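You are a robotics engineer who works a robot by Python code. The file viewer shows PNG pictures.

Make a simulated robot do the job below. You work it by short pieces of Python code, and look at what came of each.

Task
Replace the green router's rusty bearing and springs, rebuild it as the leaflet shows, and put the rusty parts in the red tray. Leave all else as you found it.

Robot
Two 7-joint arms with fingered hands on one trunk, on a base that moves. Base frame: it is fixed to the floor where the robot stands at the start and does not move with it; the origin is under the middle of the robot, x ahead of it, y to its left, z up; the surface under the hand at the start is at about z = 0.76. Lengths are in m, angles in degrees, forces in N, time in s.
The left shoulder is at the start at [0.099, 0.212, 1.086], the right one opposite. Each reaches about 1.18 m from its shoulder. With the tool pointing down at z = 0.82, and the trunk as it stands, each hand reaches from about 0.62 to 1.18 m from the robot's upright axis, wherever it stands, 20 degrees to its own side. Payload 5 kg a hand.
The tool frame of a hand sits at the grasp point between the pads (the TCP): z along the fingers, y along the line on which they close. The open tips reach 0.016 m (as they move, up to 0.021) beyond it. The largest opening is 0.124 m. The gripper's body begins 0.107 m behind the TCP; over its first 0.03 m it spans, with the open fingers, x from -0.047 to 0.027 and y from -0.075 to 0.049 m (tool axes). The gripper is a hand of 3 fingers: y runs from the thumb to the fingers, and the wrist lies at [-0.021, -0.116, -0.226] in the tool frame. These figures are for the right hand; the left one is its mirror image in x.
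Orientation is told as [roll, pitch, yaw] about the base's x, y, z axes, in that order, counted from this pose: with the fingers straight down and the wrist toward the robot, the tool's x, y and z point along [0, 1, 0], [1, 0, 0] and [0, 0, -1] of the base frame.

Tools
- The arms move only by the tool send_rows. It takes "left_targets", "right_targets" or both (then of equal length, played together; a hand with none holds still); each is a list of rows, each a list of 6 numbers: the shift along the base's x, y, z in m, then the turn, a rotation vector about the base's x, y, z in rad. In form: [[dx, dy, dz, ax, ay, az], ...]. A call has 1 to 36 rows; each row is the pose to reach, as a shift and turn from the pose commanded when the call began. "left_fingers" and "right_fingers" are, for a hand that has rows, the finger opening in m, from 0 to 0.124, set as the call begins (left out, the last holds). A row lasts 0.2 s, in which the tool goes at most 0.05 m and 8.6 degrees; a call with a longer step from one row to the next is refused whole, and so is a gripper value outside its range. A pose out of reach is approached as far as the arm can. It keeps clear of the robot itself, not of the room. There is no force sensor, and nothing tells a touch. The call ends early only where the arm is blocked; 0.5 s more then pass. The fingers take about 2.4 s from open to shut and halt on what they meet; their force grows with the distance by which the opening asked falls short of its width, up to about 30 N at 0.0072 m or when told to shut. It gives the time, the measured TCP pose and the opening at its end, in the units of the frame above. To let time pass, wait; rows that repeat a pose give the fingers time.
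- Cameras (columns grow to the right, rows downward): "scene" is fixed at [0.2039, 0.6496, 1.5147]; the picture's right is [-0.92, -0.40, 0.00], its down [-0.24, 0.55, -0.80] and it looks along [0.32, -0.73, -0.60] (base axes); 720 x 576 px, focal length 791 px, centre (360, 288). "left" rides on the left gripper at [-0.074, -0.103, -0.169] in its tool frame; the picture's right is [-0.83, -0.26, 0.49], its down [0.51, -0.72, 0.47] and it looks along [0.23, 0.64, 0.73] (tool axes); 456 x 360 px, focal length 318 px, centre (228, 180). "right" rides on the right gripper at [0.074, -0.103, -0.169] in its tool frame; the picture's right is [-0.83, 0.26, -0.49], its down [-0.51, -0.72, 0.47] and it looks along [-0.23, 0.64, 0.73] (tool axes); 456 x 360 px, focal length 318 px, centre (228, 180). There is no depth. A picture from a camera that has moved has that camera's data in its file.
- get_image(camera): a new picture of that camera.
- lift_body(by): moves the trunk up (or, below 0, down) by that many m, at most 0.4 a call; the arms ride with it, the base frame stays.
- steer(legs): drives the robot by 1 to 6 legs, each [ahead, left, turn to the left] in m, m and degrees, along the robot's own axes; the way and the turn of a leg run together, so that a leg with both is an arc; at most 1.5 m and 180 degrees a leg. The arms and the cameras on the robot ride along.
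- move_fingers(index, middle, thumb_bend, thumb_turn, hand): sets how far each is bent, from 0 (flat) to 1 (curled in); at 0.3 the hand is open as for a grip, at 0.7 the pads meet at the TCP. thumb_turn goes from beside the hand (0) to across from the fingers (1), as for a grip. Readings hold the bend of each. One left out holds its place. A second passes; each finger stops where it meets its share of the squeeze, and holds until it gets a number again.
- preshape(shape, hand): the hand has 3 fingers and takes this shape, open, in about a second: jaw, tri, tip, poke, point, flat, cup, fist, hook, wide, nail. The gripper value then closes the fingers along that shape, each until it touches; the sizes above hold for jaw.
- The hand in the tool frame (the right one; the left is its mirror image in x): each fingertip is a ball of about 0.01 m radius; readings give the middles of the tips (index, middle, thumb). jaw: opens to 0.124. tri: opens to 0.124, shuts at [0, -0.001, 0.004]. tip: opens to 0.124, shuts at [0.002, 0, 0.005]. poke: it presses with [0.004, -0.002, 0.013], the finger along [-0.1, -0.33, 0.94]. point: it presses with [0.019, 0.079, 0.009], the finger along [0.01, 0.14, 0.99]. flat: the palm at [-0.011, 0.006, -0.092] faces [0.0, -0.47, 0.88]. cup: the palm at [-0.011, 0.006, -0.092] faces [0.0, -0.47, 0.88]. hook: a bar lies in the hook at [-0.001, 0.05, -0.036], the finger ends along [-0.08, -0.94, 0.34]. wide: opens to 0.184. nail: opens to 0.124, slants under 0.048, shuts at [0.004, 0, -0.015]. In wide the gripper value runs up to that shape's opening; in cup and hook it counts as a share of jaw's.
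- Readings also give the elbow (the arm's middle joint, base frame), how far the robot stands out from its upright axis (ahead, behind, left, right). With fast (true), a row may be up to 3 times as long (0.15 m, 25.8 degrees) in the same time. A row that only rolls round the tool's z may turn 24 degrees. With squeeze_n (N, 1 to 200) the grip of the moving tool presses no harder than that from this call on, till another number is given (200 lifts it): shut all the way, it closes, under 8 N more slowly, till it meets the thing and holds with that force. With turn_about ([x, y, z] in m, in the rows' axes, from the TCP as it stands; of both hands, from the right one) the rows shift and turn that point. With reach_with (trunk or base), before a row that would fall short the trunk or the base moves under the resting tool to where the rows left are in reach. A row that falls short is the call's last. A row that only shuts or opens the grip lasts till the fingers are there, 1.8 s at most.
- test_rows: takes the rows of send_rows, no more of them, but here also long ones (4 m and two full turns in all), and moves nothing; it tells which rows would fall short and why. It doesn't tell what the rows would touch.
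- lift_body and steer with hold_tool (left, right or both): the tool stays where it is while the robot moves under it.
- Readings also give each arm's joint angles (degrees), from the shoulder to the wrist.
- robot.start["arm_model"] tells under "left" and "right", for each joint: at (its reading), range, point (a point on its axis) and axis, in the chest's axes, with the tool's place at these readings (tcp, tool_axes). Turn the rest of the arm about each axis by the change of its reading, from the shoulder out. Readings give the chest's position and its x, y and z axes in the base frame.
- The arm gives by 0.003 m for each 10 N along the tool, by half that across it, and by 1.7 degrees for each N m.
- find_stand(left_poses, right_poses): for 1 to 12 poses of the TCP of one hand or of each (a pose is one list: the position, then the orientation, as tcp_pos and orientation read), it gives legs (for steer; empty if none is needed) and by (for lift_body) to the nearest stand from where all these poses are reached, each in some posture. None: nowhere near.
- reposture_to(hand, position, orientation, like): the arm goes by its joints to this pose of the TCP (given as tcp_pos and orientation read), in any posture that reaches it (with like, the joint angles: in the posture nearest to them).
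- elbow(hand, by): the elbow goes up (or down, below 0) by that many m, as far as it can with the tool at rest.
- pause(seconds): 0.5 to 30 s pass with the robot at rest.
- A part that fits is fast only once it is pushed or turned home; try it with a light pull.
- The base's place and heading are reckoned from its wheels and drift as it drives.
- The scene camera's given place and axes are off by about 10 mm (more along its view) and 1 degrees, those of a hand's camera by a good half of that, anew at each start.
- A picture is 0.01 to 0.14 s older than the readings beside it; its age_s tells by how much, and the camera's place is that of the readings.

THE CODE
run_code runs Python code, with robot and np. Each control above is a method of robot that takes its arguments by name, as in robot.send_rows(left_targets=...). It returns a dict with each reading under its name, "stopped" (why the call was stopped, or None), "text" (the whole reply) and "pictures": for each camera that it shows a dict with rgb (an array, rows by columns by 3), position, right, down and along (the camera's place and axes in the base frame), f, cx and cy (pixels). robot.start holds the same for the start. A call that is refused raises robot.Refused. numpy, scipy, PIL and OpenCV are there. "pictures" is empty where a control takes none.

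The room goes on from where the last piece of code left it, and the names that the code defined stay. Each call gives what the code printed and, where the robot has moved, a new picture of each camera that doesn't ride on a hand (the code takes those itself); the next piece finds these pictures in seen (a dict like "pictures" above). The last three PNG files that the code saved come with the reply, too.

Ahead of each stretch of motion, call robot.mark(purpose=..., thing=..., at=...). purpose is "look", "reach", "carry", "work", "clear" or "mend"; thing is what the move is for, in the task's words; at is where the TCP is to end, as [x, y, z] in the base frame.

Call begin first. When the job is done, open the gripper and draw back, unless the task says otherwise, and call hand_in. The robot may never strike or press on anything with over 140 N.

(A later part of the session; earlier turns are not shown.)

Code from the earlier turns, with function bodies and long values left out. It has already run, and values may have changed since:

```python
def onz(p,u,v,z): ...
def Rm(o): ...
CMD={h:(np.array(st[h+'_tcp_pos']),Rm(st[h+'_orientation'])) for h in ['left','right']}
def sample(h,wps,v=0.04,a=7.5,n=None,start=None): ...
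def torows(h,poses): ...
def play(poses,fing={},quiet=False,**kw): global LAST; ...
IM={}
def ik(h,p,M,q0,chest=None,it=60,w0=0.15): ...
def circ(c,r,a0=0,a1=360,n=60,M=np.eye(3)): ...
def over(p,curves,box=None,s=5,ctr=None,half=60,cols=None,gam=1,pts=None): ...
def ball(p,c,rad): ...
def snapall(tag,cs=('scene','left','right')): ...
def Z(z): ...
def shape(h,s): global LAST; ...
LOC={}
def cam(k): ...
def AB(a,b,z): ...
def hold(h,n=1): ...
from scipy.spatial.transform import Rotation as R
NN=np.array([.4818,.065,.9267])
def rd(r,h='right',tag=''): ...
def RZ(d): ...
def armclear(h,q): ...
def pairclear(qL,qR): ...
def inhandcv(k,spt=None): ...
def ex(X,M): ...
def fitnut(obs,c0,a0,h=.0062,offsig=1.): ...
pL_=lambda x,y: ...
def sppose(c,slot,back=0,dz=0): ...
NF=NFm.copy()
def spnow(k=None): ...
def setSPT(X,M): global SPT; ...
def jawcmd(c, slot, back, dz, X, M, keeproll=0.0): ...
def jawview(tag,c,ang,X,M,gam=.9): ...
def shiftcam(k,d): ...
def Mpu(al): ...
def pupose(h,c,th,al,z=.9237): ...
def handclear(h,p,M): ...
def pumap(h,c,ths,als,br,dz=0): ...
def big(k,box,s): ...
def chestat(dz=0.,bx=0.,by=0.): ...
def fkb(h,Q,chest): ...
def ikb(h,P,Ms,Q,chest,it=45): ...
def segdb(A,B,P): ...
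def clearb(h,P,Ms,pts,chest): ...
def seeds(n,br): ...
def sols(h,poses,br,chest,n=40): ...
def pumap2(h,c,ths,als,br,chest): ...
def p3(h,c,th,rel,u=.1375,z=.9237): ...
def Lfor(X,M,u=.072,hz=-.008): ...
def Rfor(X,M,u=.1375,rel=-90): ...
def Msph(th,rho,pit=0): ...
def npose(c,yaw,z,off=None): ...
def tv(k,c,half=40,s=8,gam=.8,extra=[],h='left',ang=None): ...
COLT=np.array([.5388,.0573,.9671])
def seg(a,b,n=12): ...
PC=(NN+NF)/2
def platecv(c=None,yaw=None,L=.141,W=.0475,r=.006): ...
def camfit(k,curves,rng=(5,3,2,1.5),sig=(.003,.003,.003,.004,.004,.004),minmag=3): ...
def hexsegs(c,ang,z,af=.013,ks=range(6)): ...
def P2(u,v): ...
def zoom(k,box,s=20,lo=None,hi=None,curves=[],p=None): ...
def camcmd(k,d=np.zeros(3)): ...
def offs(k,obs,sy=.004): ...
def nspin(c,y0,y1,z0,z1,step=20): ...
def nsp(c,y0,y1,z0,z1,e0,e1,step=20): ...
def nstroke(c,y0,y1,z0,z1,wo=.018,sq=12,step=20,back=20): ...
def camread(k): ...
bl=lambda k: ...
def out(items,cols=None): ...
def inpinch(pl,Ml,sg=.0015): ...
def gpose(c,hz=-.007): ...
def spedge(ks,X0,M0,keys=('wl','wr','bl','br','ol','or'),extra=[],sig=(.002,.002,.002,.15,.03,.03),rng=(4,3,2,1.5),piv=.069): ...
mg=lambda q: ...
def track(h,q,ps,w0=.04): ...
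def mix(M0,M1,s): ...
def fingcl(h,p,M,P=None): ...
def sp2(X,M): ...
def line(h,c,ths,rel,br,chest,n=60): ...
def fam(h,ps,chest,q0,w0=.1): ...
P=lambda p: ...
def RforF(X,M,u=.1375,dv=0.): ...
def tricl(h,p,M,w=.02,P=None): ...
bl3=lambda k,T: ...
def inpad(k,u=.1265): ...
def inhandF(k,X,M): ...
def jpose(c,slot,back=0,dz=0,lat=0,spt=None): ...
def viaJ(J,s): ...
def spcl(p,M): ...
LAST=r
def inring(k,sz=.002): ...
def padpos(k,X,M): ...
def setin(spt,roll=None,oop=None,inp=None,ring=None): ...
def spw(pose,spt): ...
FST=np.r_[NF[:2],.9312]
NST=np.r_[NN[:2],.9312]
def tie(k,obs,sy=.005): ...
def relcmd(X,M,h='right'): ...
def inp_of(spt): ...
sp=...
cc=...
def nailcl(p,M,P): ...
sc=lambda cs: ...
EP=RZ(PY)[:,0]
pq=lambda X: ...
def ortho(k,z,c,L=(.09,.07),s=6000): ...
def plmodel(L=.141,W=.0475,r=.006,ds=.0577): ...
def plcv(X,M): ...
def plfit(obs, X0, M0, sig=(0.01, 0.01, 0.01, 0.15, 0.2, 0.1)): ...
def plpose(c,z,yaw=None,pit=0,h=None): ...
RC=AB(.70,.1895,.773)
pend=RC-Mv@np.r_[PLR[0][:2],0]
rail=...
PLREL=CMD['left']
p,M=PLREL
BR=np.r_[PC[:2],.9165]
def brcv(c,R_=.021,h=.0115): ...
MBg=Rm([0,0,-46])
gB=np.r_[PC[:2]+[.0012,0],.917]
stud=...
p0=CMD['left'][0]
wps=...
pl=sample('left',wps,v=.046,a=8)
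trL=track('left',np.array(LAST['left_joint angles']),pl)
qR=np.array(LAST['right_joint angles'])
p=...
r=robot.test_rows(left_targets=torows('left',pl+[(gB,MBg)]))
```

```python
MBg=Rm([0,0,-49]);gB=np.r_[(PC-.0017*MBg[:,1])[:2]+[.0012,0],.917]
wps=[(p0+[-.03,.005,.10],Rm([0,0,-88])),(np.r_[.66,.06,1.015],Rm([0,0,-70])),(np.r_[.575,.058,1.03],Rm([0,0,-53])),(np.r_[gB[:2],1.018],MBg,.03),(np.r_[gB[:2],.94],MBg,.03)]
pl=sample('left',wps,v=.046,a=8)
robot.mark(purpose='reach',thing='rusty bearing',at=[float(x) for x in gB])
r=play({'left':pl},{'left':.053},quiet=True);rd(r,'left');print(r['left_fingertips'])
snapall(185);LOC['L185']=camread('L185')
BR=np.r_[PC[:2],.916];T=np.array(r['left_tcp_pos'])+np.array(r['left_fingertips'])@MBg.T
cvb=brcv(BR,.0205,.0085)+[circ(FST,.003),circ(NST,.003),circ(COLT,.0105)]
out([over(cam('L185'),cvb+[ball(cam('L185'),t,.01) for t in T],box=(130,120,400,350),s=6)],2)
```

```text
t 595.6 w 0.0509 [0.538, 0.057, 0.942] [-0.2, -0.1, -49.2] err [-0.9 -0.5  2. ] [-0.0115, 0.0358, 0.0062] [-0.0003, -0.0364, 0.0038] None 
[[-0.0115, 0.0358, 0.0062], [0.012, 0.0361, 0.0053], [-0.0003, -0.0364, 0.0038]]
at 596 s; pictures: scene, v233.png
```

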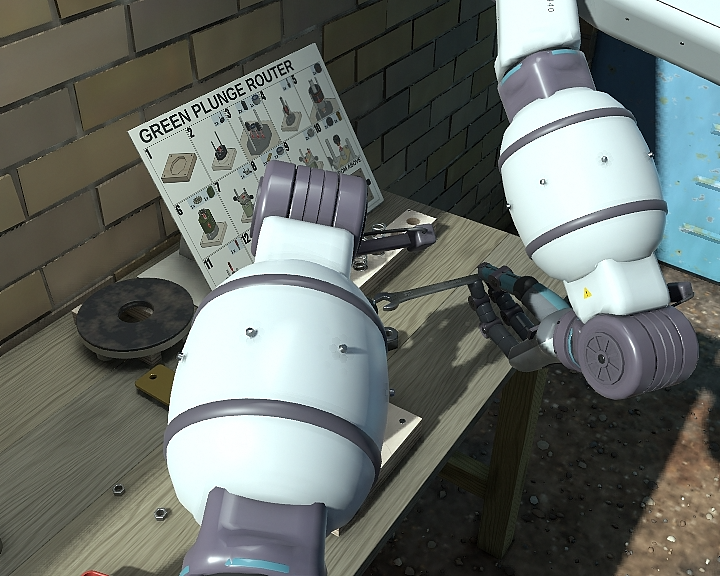

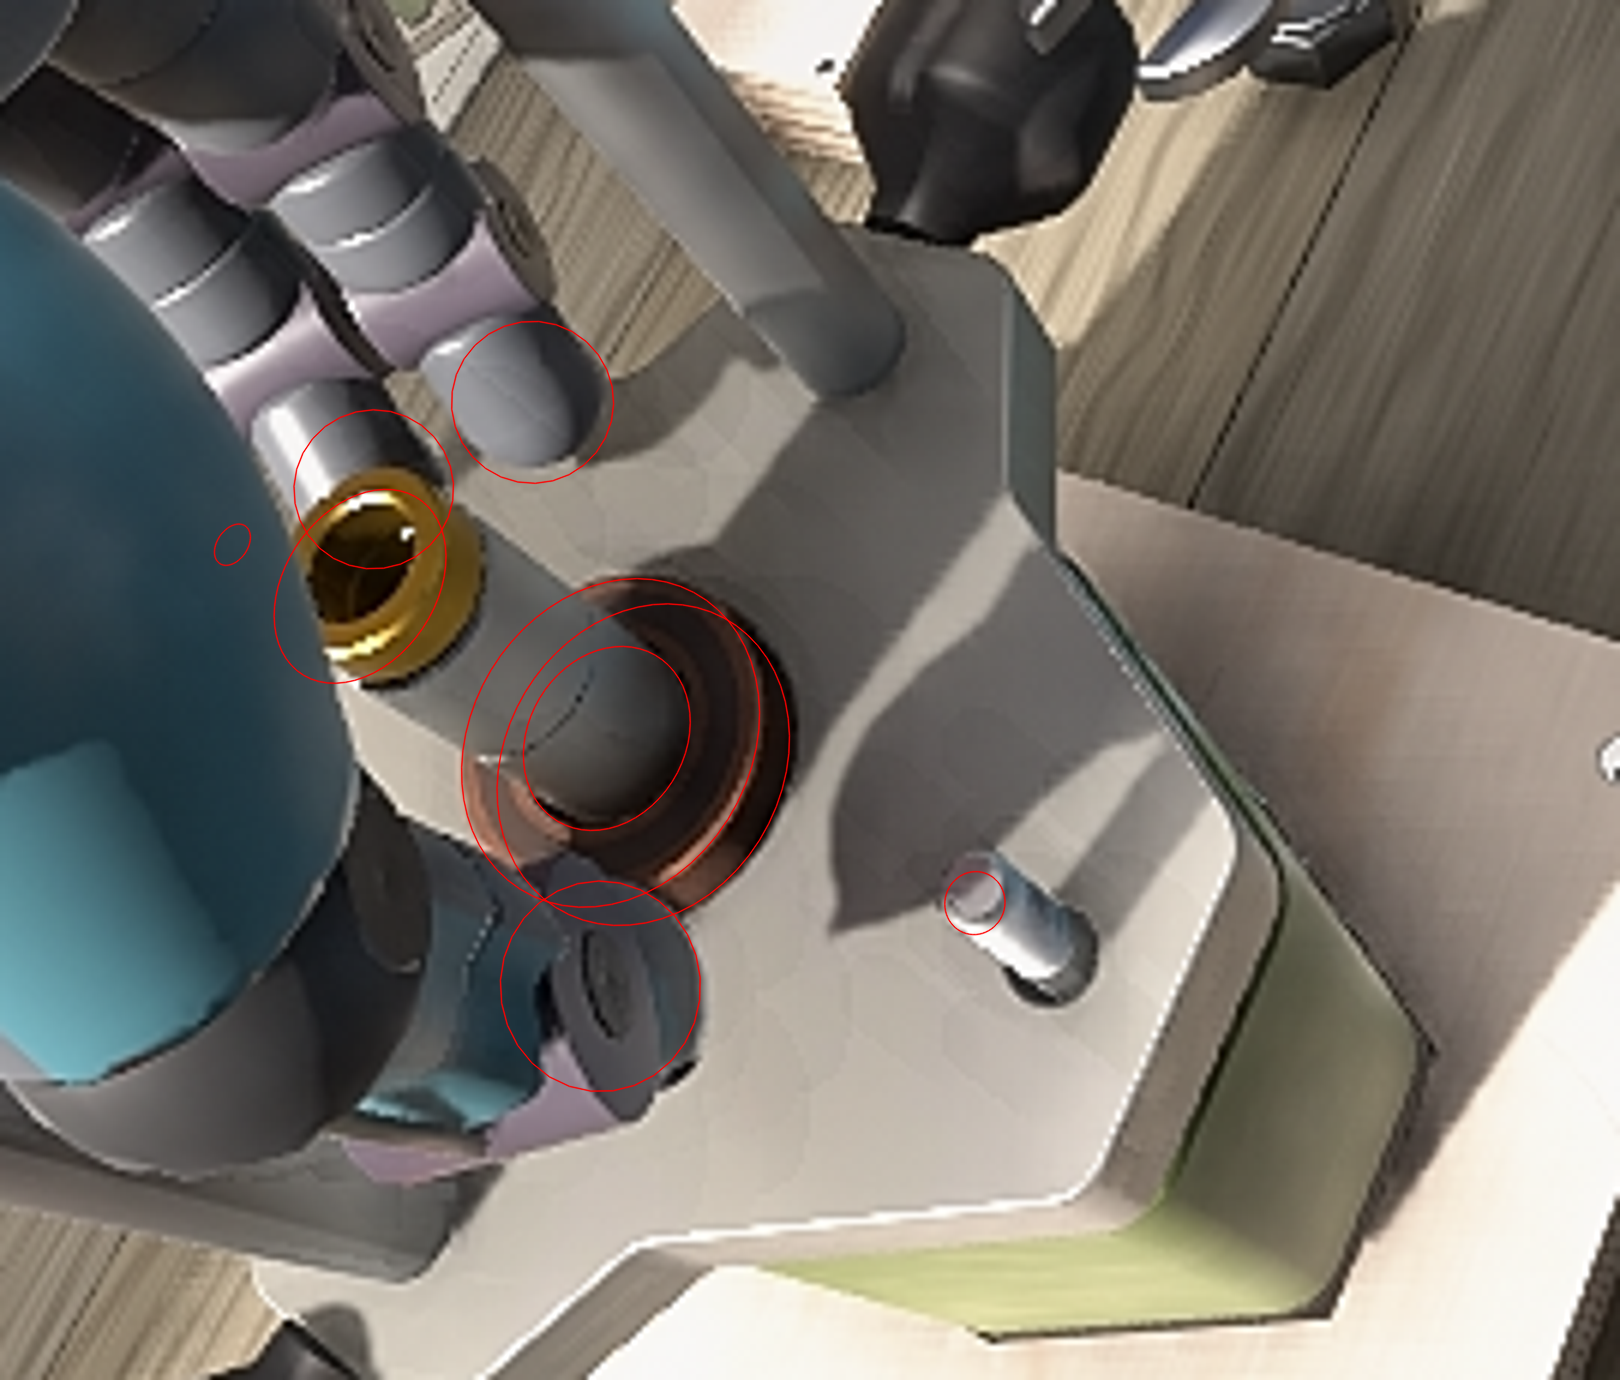

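```python
gB=gB+np.r_[.0008*MBg[:2,1],0];gB[2]=.9185
r=play({'left':[(gB+Z(d),MBg) for d in(.011,.004,0)]},quiet=True);rd(r,'left');print(r['left_fingertips'])
r=play({'left':hold('left',2)},{'left':0.},quiet=True,squeeze_n=28);rd(r,'left');print(r['left_fingertips'])
snapall(186,('left','right'));LOC['L186']=camread('L186');LOC['R186']=camread('R186')
T=np.array(r['left_tcp_pos'])+np.array(r['left_fingertips'])@MBg.T;print(T,np.linalg.norm((T-PC)[:,:2],axis=1))
out([over(cam('L186'),cvb+[ball(cam('L186'),t,.01) for t in T],box=(150,150,310,310),s=6),zoom('R186',(390,310,456,360),14)],2)
```

```text
t 596.4 w 0.051 [0.5379, 0.057, 0.9234] [-0.2, -0.1, -49.1] err [-1.5  0.1  4.9] [-0.0115, 0.0358, 0.0062] [-0.0003, -0.0364, 0.0038] None 
[[-0.0115, 0.0358, 0.0062], [0.012, 0.0361, 0.0053], [-0.0003, -0.0364, 0.0038]]
 t 597.3 w 0.0326 [0.538, 0.0566, 0.9239] [-0.2, 0.0, -49.1] err [-1.4 -0.3  5.4] [-0.0122, 0.026, 0.0053] [-0.0001, -0.0313, 0.004] None 
[[-0.0122, 0.026, 0.0053], [0.0122, 0.026, 0.005], [-0.0001, -0.0313, 0.004]]
[[0.5459 0.029  0.9186]
 [0.5643 0.045  0.9189]
 [0.5174 0.0802 0.9199]] [0.0281 0.0278 0.0322]
at 597 s; pictures: scene, v234.png
```

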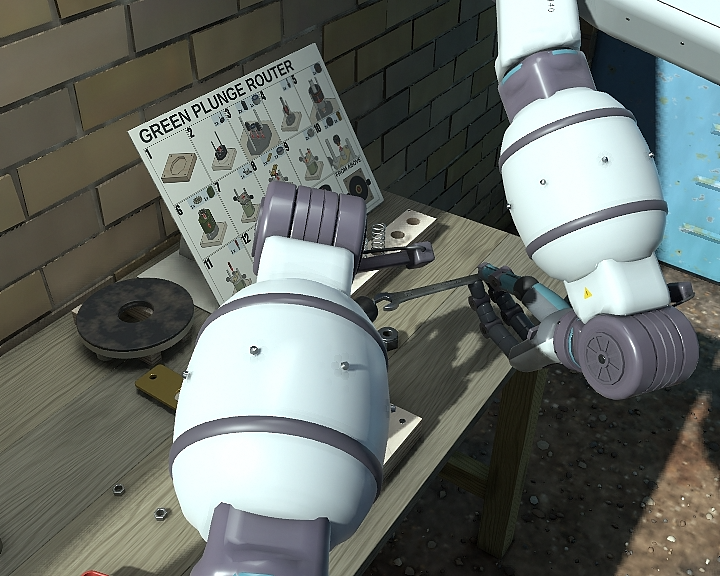

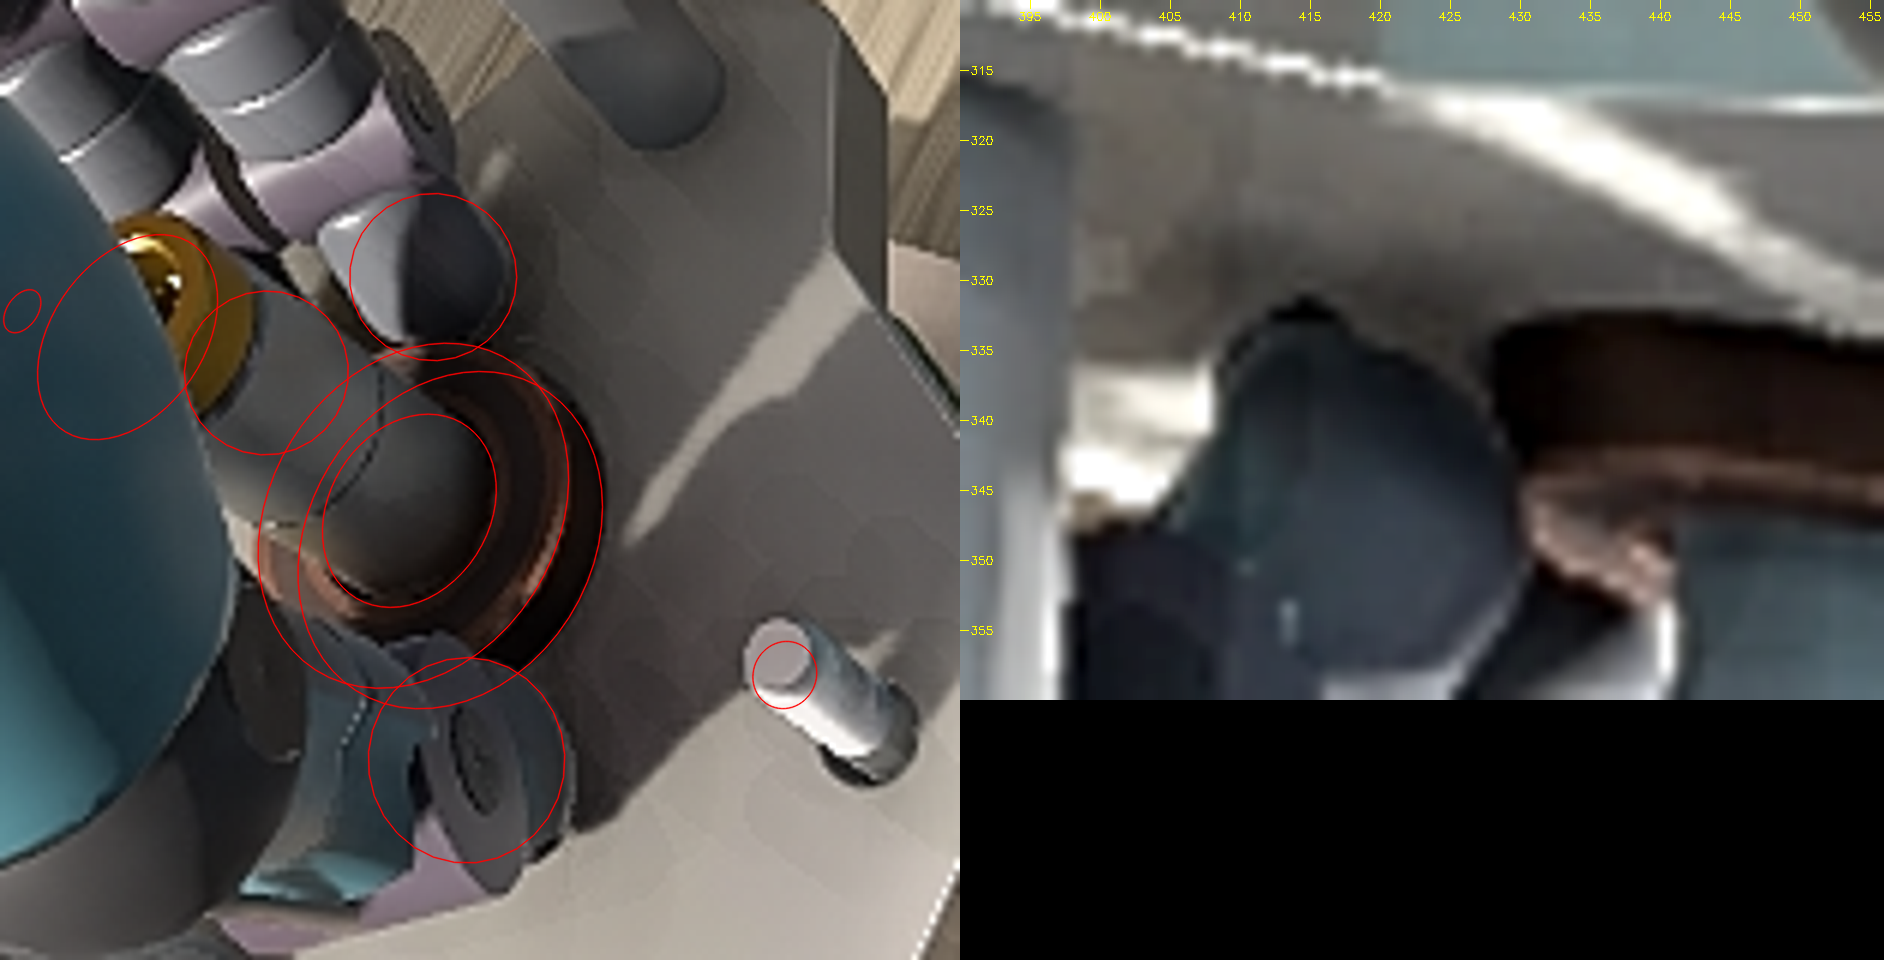

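```python
robot.mark(purpose='work',thing='rusty bearing (pull it out of its seat)',at=[float(x) for x in gB+Z(.018)])
r=play({'left':[(gB+Z(d),MBg) for d in(.003,.006,.009,.012,.015,.018)]},quiet=True);rd(r,'left');print(r['left_fingertips'])
snapall(187,('left','right'));LOC['L187']=camread('L187');LOC['R187']=camread('R187')
T=np.array(r['left_tcp_pos'])+np.array(r['left_fingertips'])@MBg.T;print(T,np.linalg.norm((T-PC)[:,:2],axis=1))
out([over(cam('L187'),[ball(cam('L187'),t,.01) for t in T],box=(150,150,310,310),s=6),zoom('R187',(390,310,456,360),14)],2)
```

```text
t 599.0 w 0.0213 [0.5376, 0.0566, 0.9377] [-0.2, -0.1, -49.1] err [-1.8 -0.3  1.2] [-0.0122, 0.0146, 0.0041] [-0.0003, -0.0186, 0.0023] None 
[[-0.0122, 0.0146, 0.0041], [0.0122, 0.0173, 0.0029], [-0.0003, -0.0186, 0.0023]]
[[0.538  0.0376 0.9336]
 [0.5582 0.0515 0.9348]
 [0.5252 0.0704 0.9354]] [0.0186 0.0199 0.0197]
at 599 s; pictures: scene, v235.png
```

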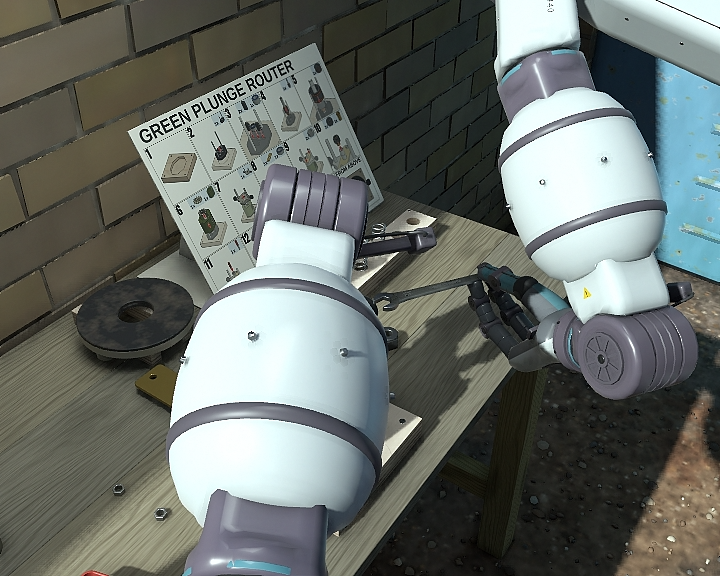

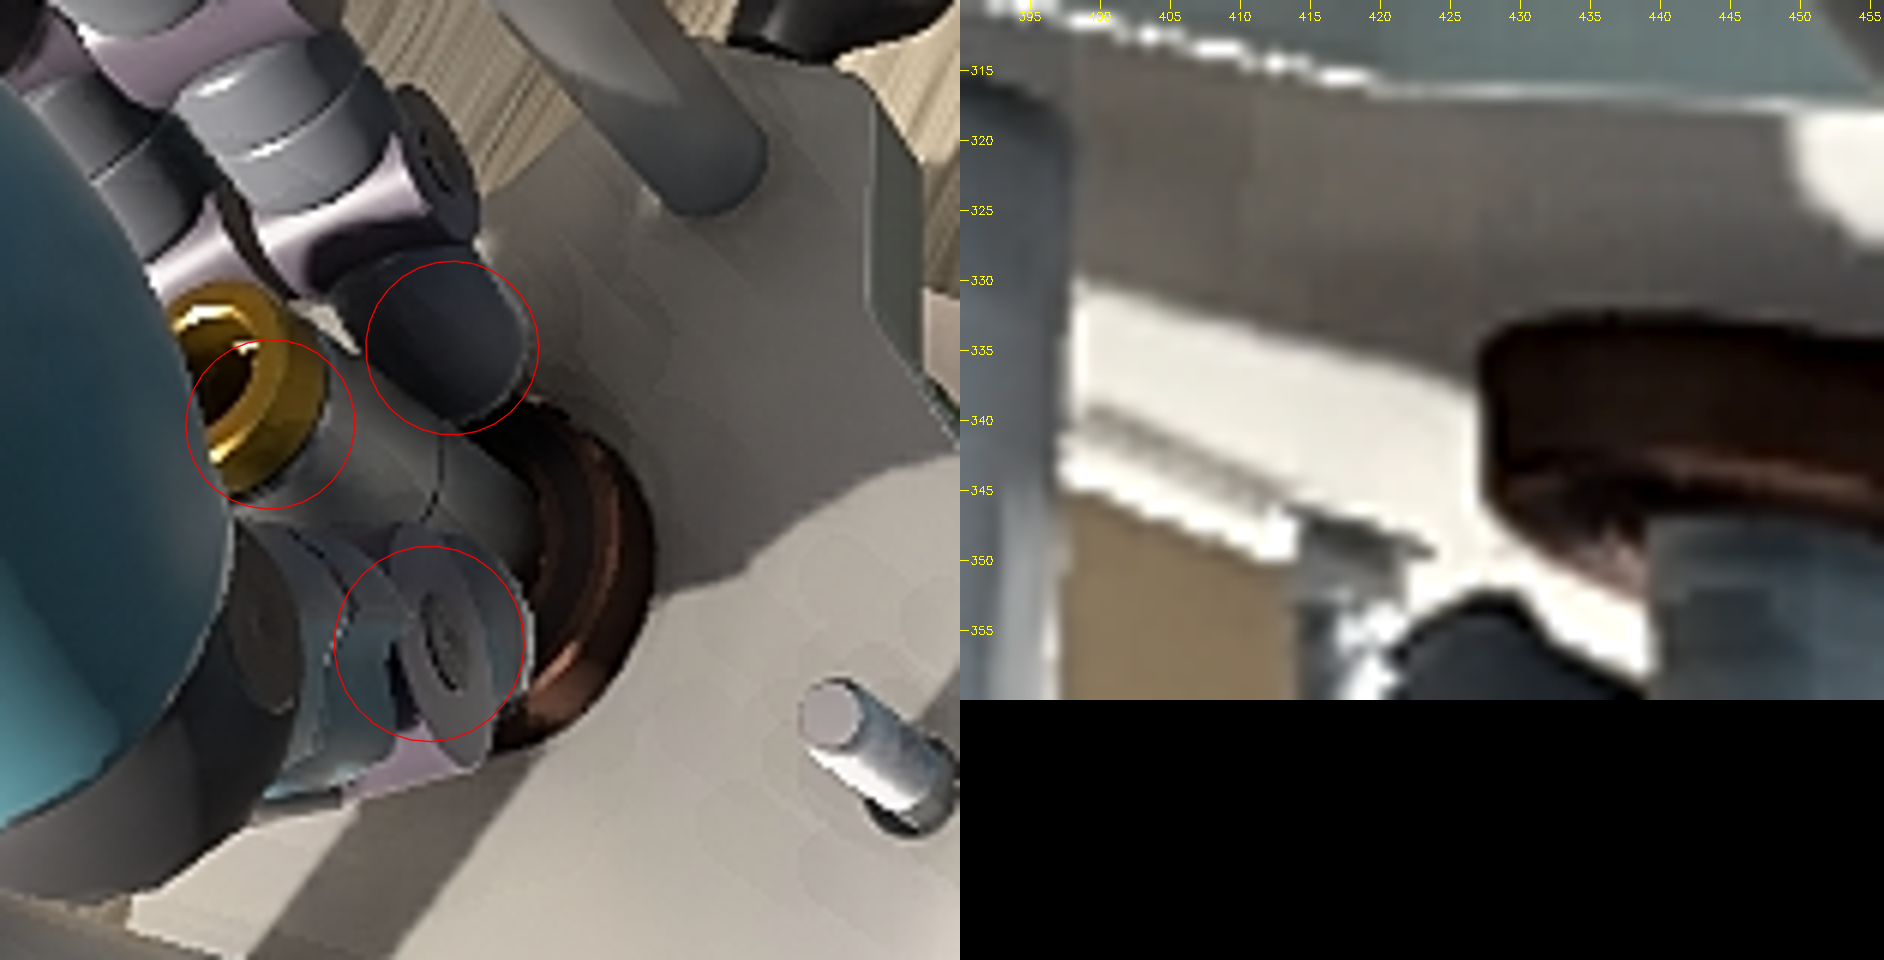

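```python
def toolray(k,u,v,h='left'):
    c=cam(k);l=IM[k]['last'];p=np.array(l[h+'_tcp_pos']);M=Rm(l[h+'_orientation'])
    a=onz(c,u,v,.5);d=a-c['position'];return M.T@(c['position']-p),M.T@d/np.linalg.norm(d)
def toolon(k,u,v,x,h='left'):
    o,d=toolray(k,u,v,h);return (o+d*(x-o[0])/d[0]).round(4)
def tooltri(obs,h='left'):
    A=np.zeros((3,3));b=np.zeros(3)
    for k,u,v in obs: o,d=toolray(k,u,v,h);P=np.eye(3)-np.outer(d,d);A+=P;b+=P@o
    return np.linalg.solve(A,b).round(4)
print('mid DIP face',tooltri([('S165',354.5-1.2,320.5+.7),('S168',358.7-1.2,339.7+.7)]),toolon('S168',357.5,340.4,.002))
print('idx DIP face',tooltri([('S165',390-1.2,334.5+.7),('S168',391.5-1.2,364+.7)]),'idx PIP',tooltri([('S165',408-1.2,311.5+.7),('S168',409-1.2,347+.7)]))
print(toolray('S168',357,340),toolray('S165',357,320))
def gridtool(k,x,box,s,h='left'):
    l=IM[k]['last'];p=np.array(l[h+'_tcp_pos']);M=Rm(l[h+'_orientation']);cs=[]
    for y in np.arange(-.06,.081,.02): cs.append(p+np.array([[x,y,z] for z in(-.1,0)])@M.T)
    for z in np.arange(-.1,.001,.02): cs.append(p+np.array([[x,y,z] for y in(-.06,.08)])@M.T)
    return zoom(k,box,s,curves=sc(cs))
out([gridtool('S168',.013,(290,270,430,390),7),zoom('L178',(100,110,260,260),6)],2)
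```

```text
mid DIP face [ 0.0038  0.0035 -0.0359] [ 0.002   0.0035 -0.0376]
idx DIP face [-0.0118  0.0381 -0.0149] idx PIP [-0.0182  0.0549 -0.0446]
(array([-0.6313, -0.0214, -0.59  ]), array([0.7536, 0.029 , 0.6566])) (array([-0.5642, -0.2842, -0.5628]), array([0.6859, 0.3527, 0.6364]))
at 599 s; pictures: v236.png
```

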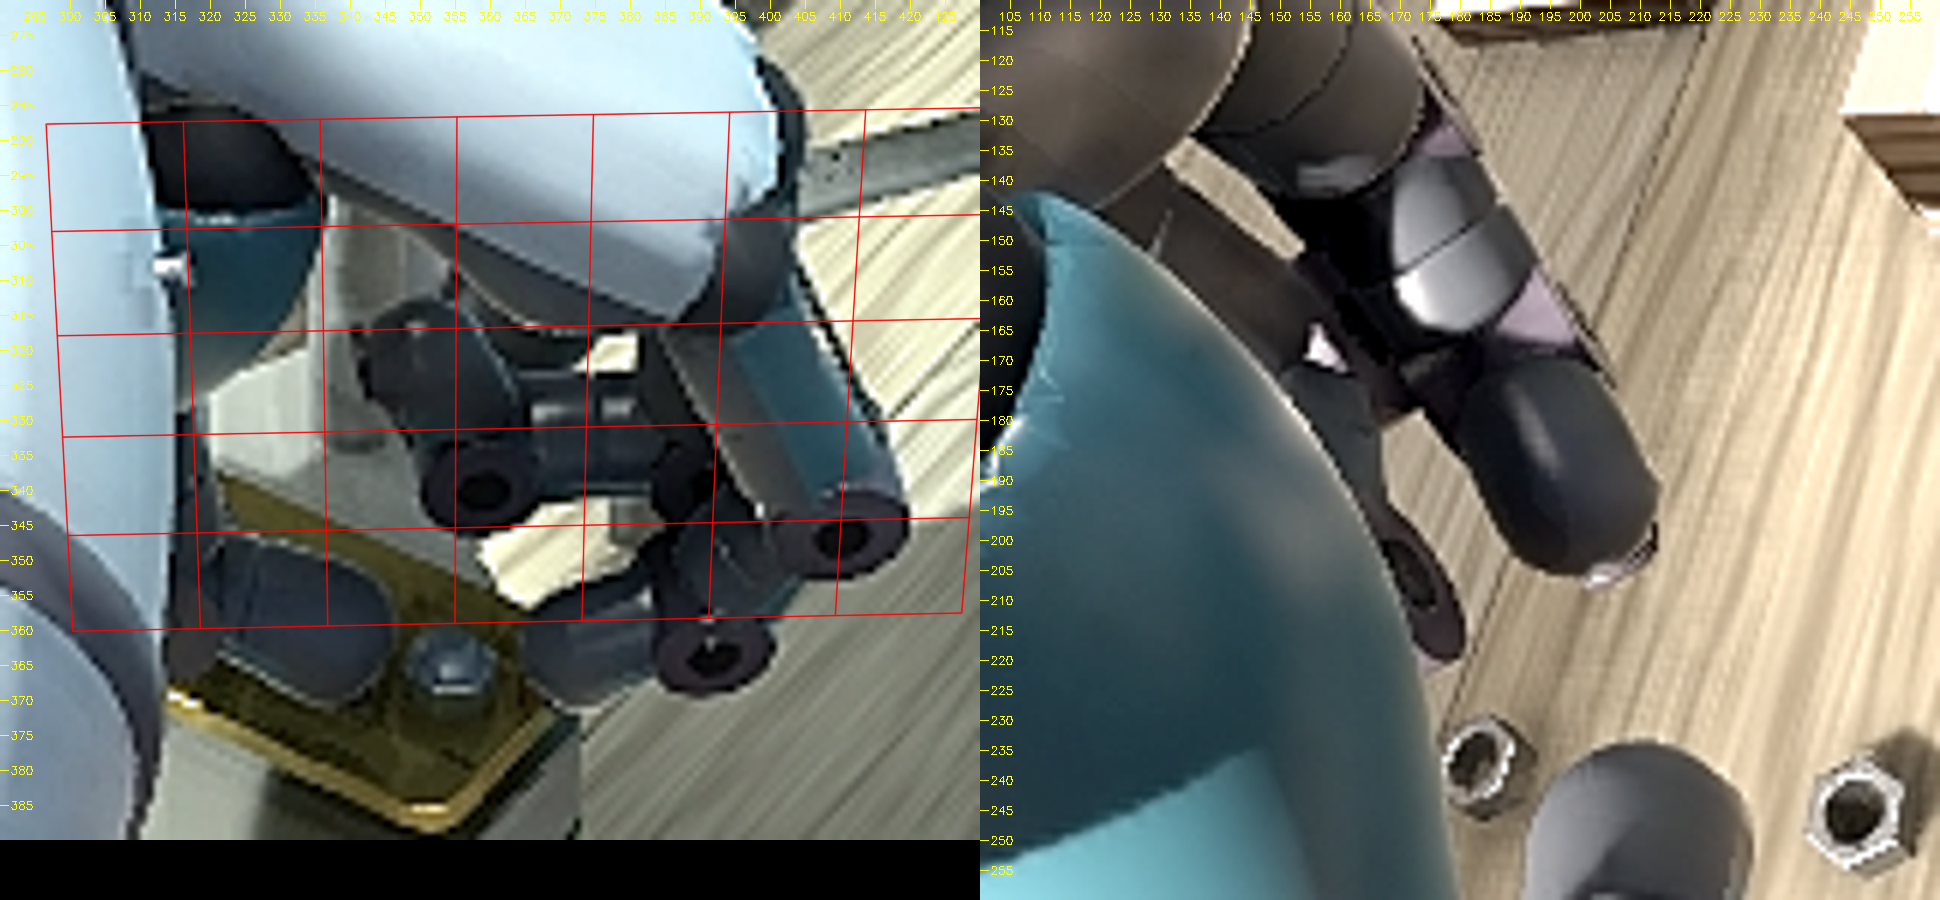

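```python
robot.mark(purpose='mend',thing='rusty bearing (grip anew with the nails)',at=[float(x) for x in np.r_[PC[:2],.904]])
Mn0=Rm([0,0,-36]);pn=np.r_[(PC+.008*Mn0[:,0])[:2]+[.001,0],.99]
p0=CMD['left'][0]
r=play({'left':hold('left')+[(p0+Z(.015),MBg),((p0+pn)/2+Z(.012),mix(MBg,Mn0,.5)),(pn,Mn0)]},{'left':.05},quiet=True,squeeze_n=200);rd(r,'left')
shape('left','nail')
r=play({'left':hold('left')},{'left':.047},quiet=True);rd(r,'left');print(r['left_fingertips'],r['left_bend'])
snapall(188,('left','scene'));LOC['L188']=camread('L188')
T=np.array(r['left_tcp_pos'])+np.array(r['left_fingertips'])@Mn0.T
out([over(cam('L188'),cvb+[ball(cam('L188'),t,.01) for t in T],box=(130,120,400,350),s=5)],2)
```

```text
t 601.5 w 0.0495 [0.5421, 0.0631, 0.9942] [0.2, 0.1, -35.7] err [-2.4  0.4  4.2] [-0.0123, 0.0344, 0.0054] [0.0, -0.0358, 0.0024] None 
left nail 0.1221 [[-0.0009, 0.0698, 0.0041], [0.0129, -0.0046, -0.0529], [0.0003, -0.0719, 0.0019]]
 t 604.5 w 0.0471 [0.5422, 0.0631, 0.9941] [0.0, 0.2, -35.9] err [-2.3  0.4  4.1] [-0.0036, 0.0328, -0.0141] [-0.0038, -0.0344, -0.0162] None 
[[-0.0036, 0.0328, -0.0141], [0.0127, -0.0046, -0.0566], [-0.0038, -0.0344, -0.0162]] [0.65, 0.93, 0.45, 1.0]
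at 605 s; pictures: scene, v237.png
```

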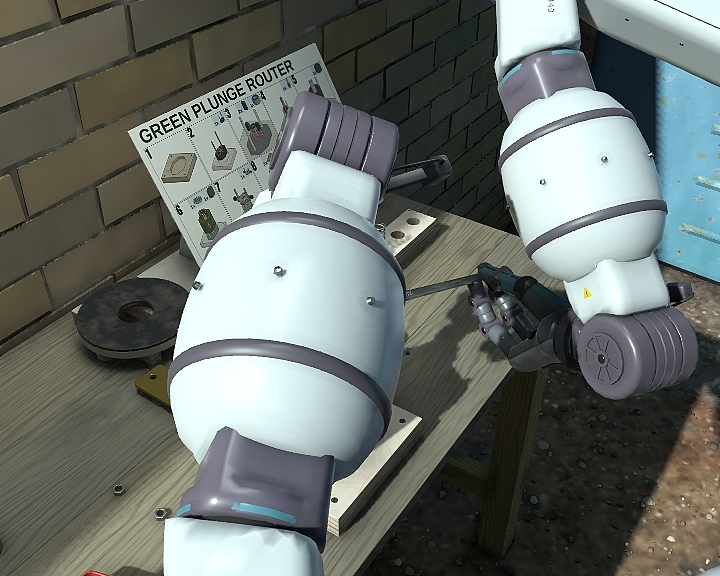

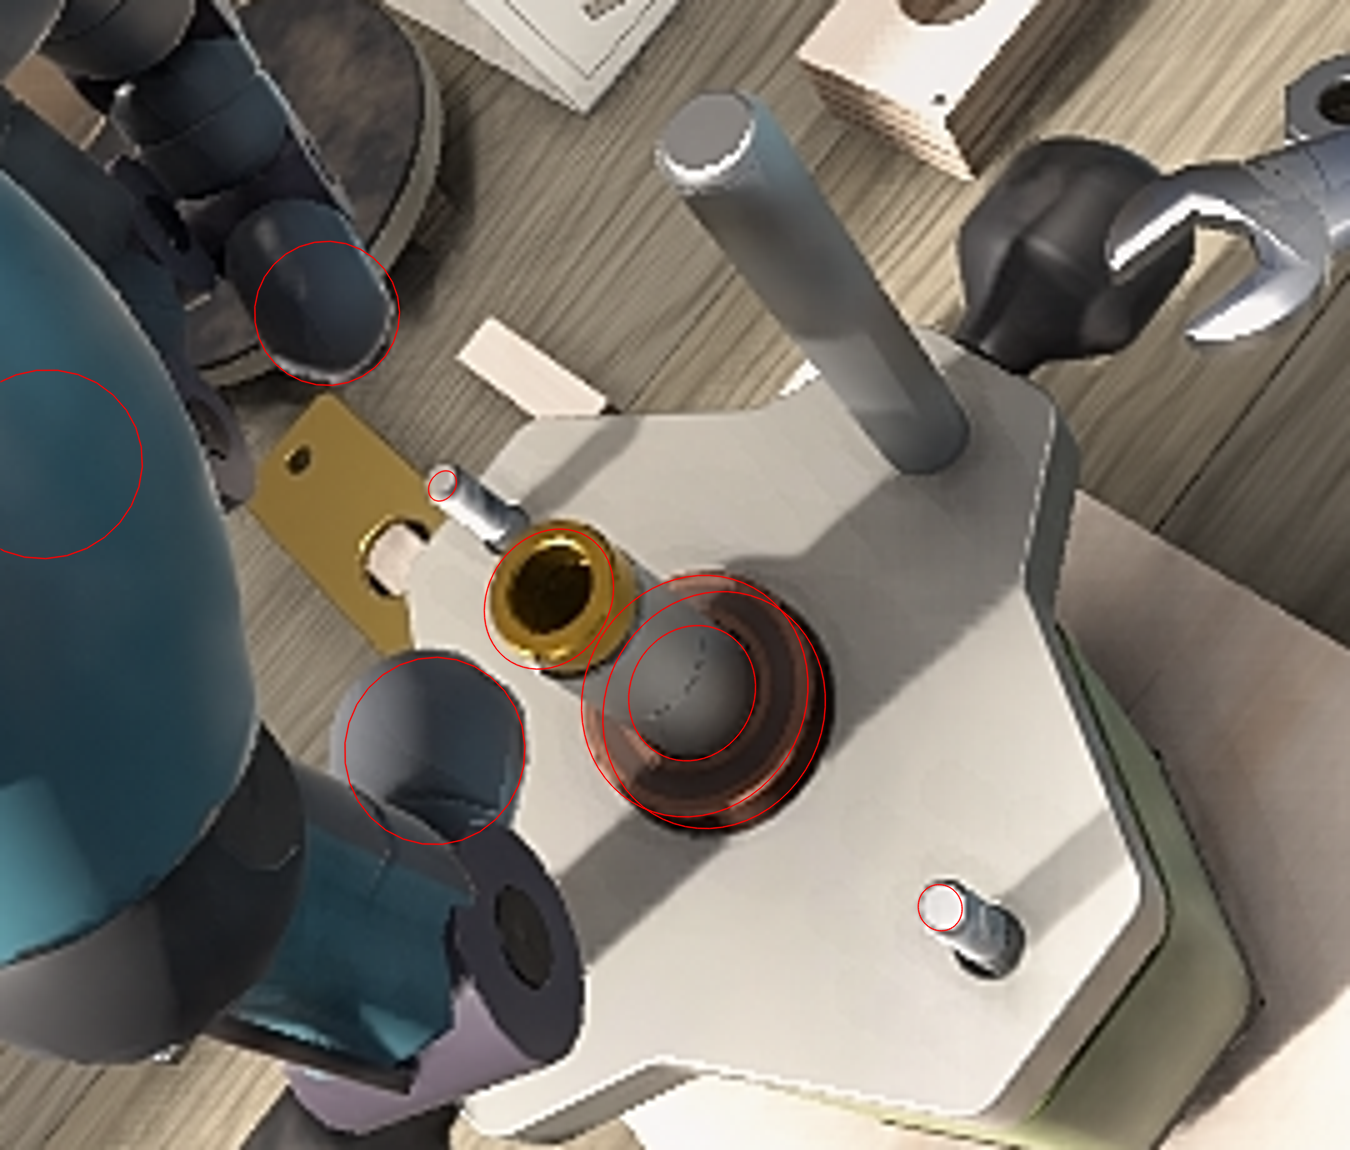

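```python
Mn=Mn0@R.from_euler('y',-5,degrees=True).as_matrix();xh=Mn0[:,0];mm_=np.array([-.0037,-.0008,-.015])
gN=np.r_[(PC+.003*xh)[:2],.9175]-Mn@mm_+[.0018,-.0004,-.004];print(gN)
pl=[(gN+Z(.065)+.002*xh,mix(Mn0,Mn,.6)),(gN+Z(.04)+.002*xh,Mn),(gN+Z(.02)+.001*xh,Mn),(gN+Z(.008),Mn),(gN+Z(.002),Mn),(gN,Mn)]
r=play({'left':pl},quiet=True);rd(r,'left');print(r['left_fingertips'])
snapall(189,('left','right'));LOC['L189']=camread('L189');LOC['R189']=camread('R189')
T=np.array(r['left_tcp_pos'])+np.array(r['left_fingertips'])@Mn.T;print(((T-BR)@Mn0*1e3).round(1))
out([over(cam('L189'),cvb+[ball(cam('L189'),t,.01) for t in T],box=(150,150,310,310),s=6),zoom('R189',(390,310,456,360),14)],2)
```

```text
[0.5444 0.0597 0.8982]
 t 606.2 w 0.0471 [0.5435, 0.061, 0.9051] [-4.8, -0.7, -36.0] err [-0.9  1.3  6.9] [-0.0036, 0.0328, -0.0141] [-0.0038, -0.0344, -0.0162] None 
[[-0.0036, 0.0328, -0.0141], [0.0126, -0.0046, -0.0571], [-0.0038, -0.0344, -0.0162]]
[[  4.3  33.8  -3.5]
 [ 24.2  -3.6 -44.9]
 [  4.3 -33.4  -5.6]]
at 606 s; pictures: scene, v238.png
```

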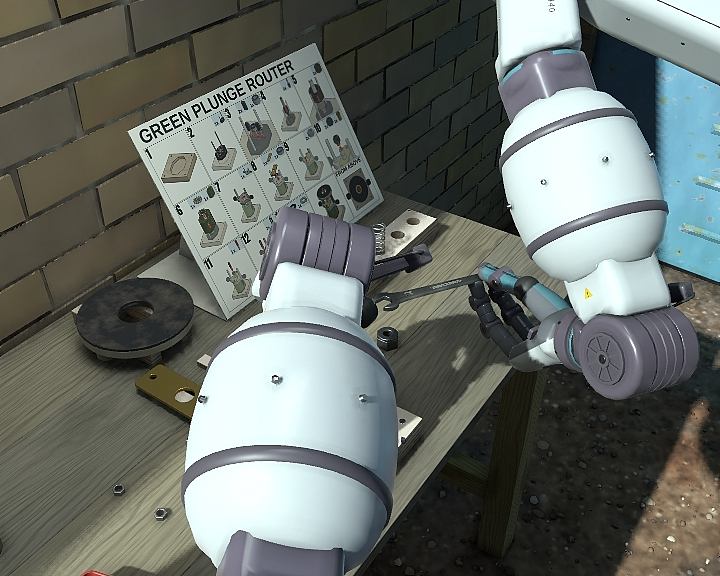

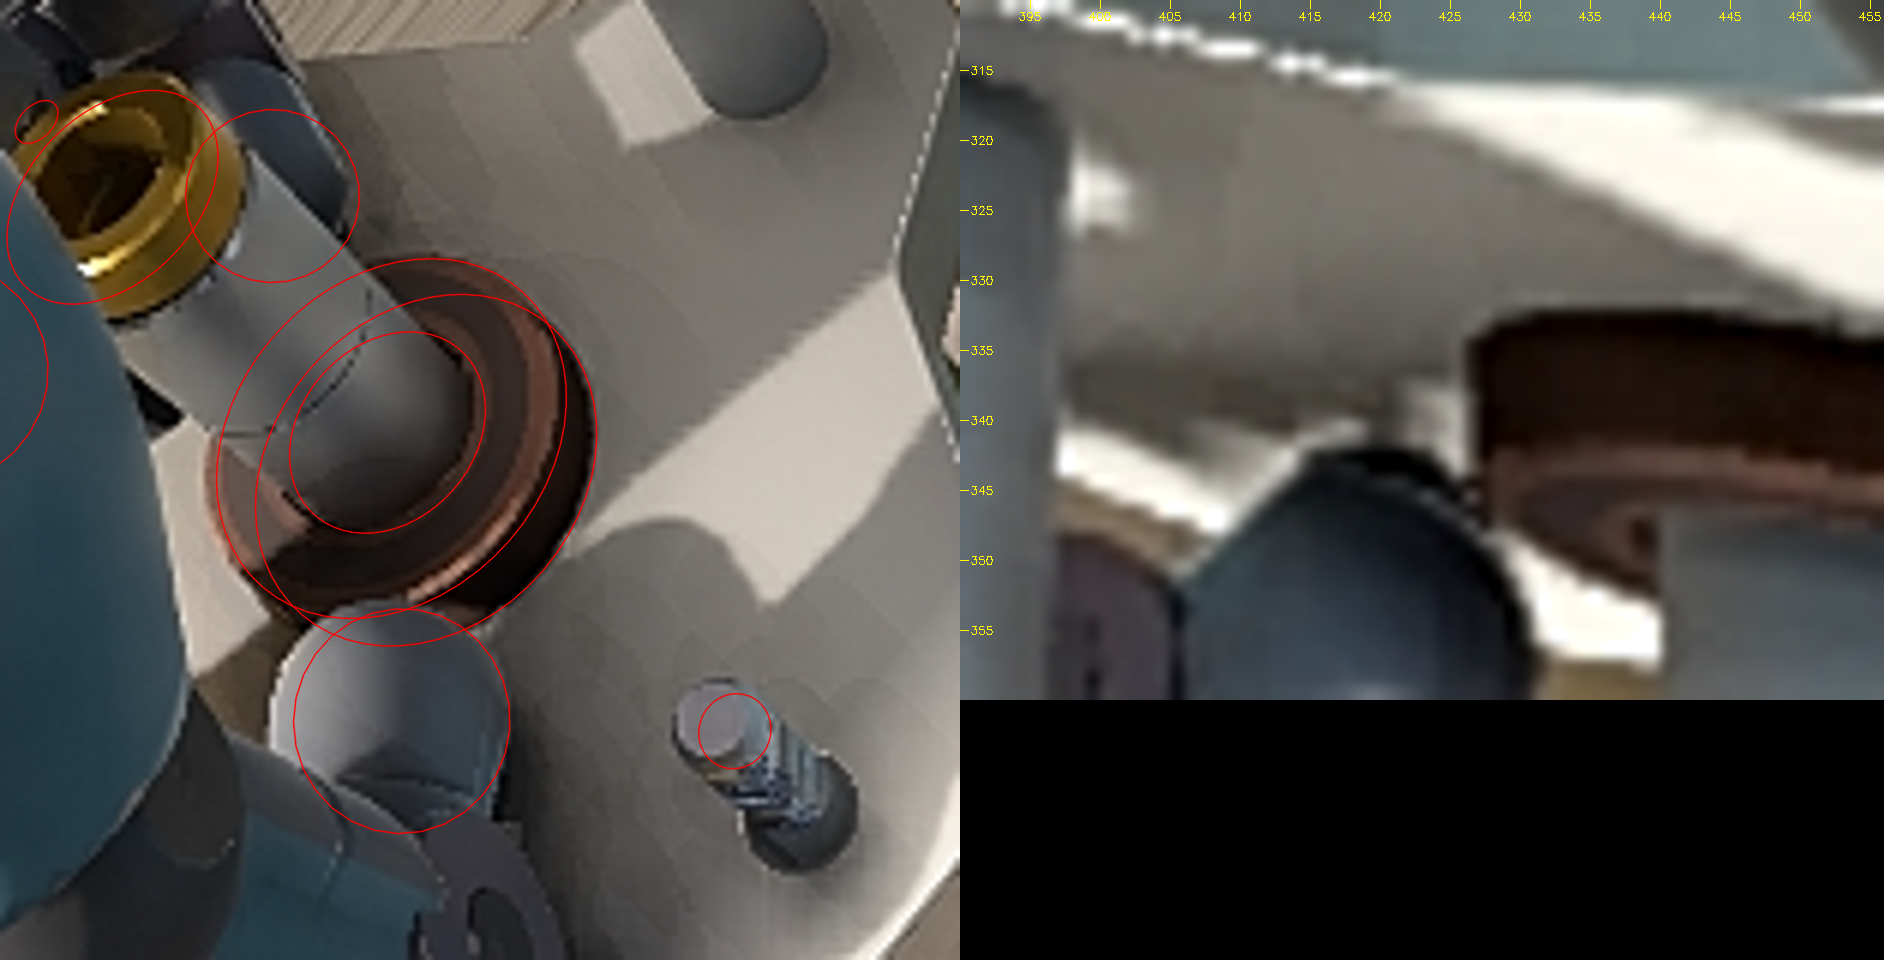

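```python
robot.mark(purpose='work',thing='rusty bearing (pull it out of its seat)',at=[float(x) for x in gN+Z(.018)])
r=play({'left':hold('left')+[(gN+Z(.001),Mn)]*2},{'left':0.},quiet=True,squeeze_n=200);rd(r,'left');print(r['left_fingertips'])
snapall(190,('left','right'));LOC['L190']=camread('L190')
r=play({'left':[(gN+Z(d),Mn) for d in(.003,.005,.007,.009)]},quiet=True);rd(r,'left');print(r['left_fingertips'])
snapall(191,('left','right'));LOC['L191']=camread('L191')
out([big('L190',(150,150,310,310),5),zoom('R190',(390,310,456,360),14),big('L191',(150,150,310,310),5),zoom('R191',(390,310,456,360),14)],2)
```

```text
t 607.6 w 0.0338 [0.5436, 0.0611, 0.905] [-5.0, -0.1, -36.1] err [-0.8  1.4  5.8] [-0.0039, 0.0265, -0.0153] [-0.0038, -0.029, -0.0153] None 
[[-0.0039, 0.0265, -0.0153], [0.0133, -0.0044, -0.0602], [-0.0038, -0.029, -0.0153]]
 t 608.9 w 0.0312 [0.5421, 0.06, 0.9087] [-5.0, 0.0, -36.0] err [-2.3  0.3  1.5] [-0.004, 0.0263, -0.0145] [-0.0034, -0.0281, -0.0164] None 
[[-0.004, 0.0263, -0.0145], [0.0122, -0.0043, -0.0647], [-0.0034, -0.0281, -0.0164]]
at 609 s; pictures: scene, v239.png
```

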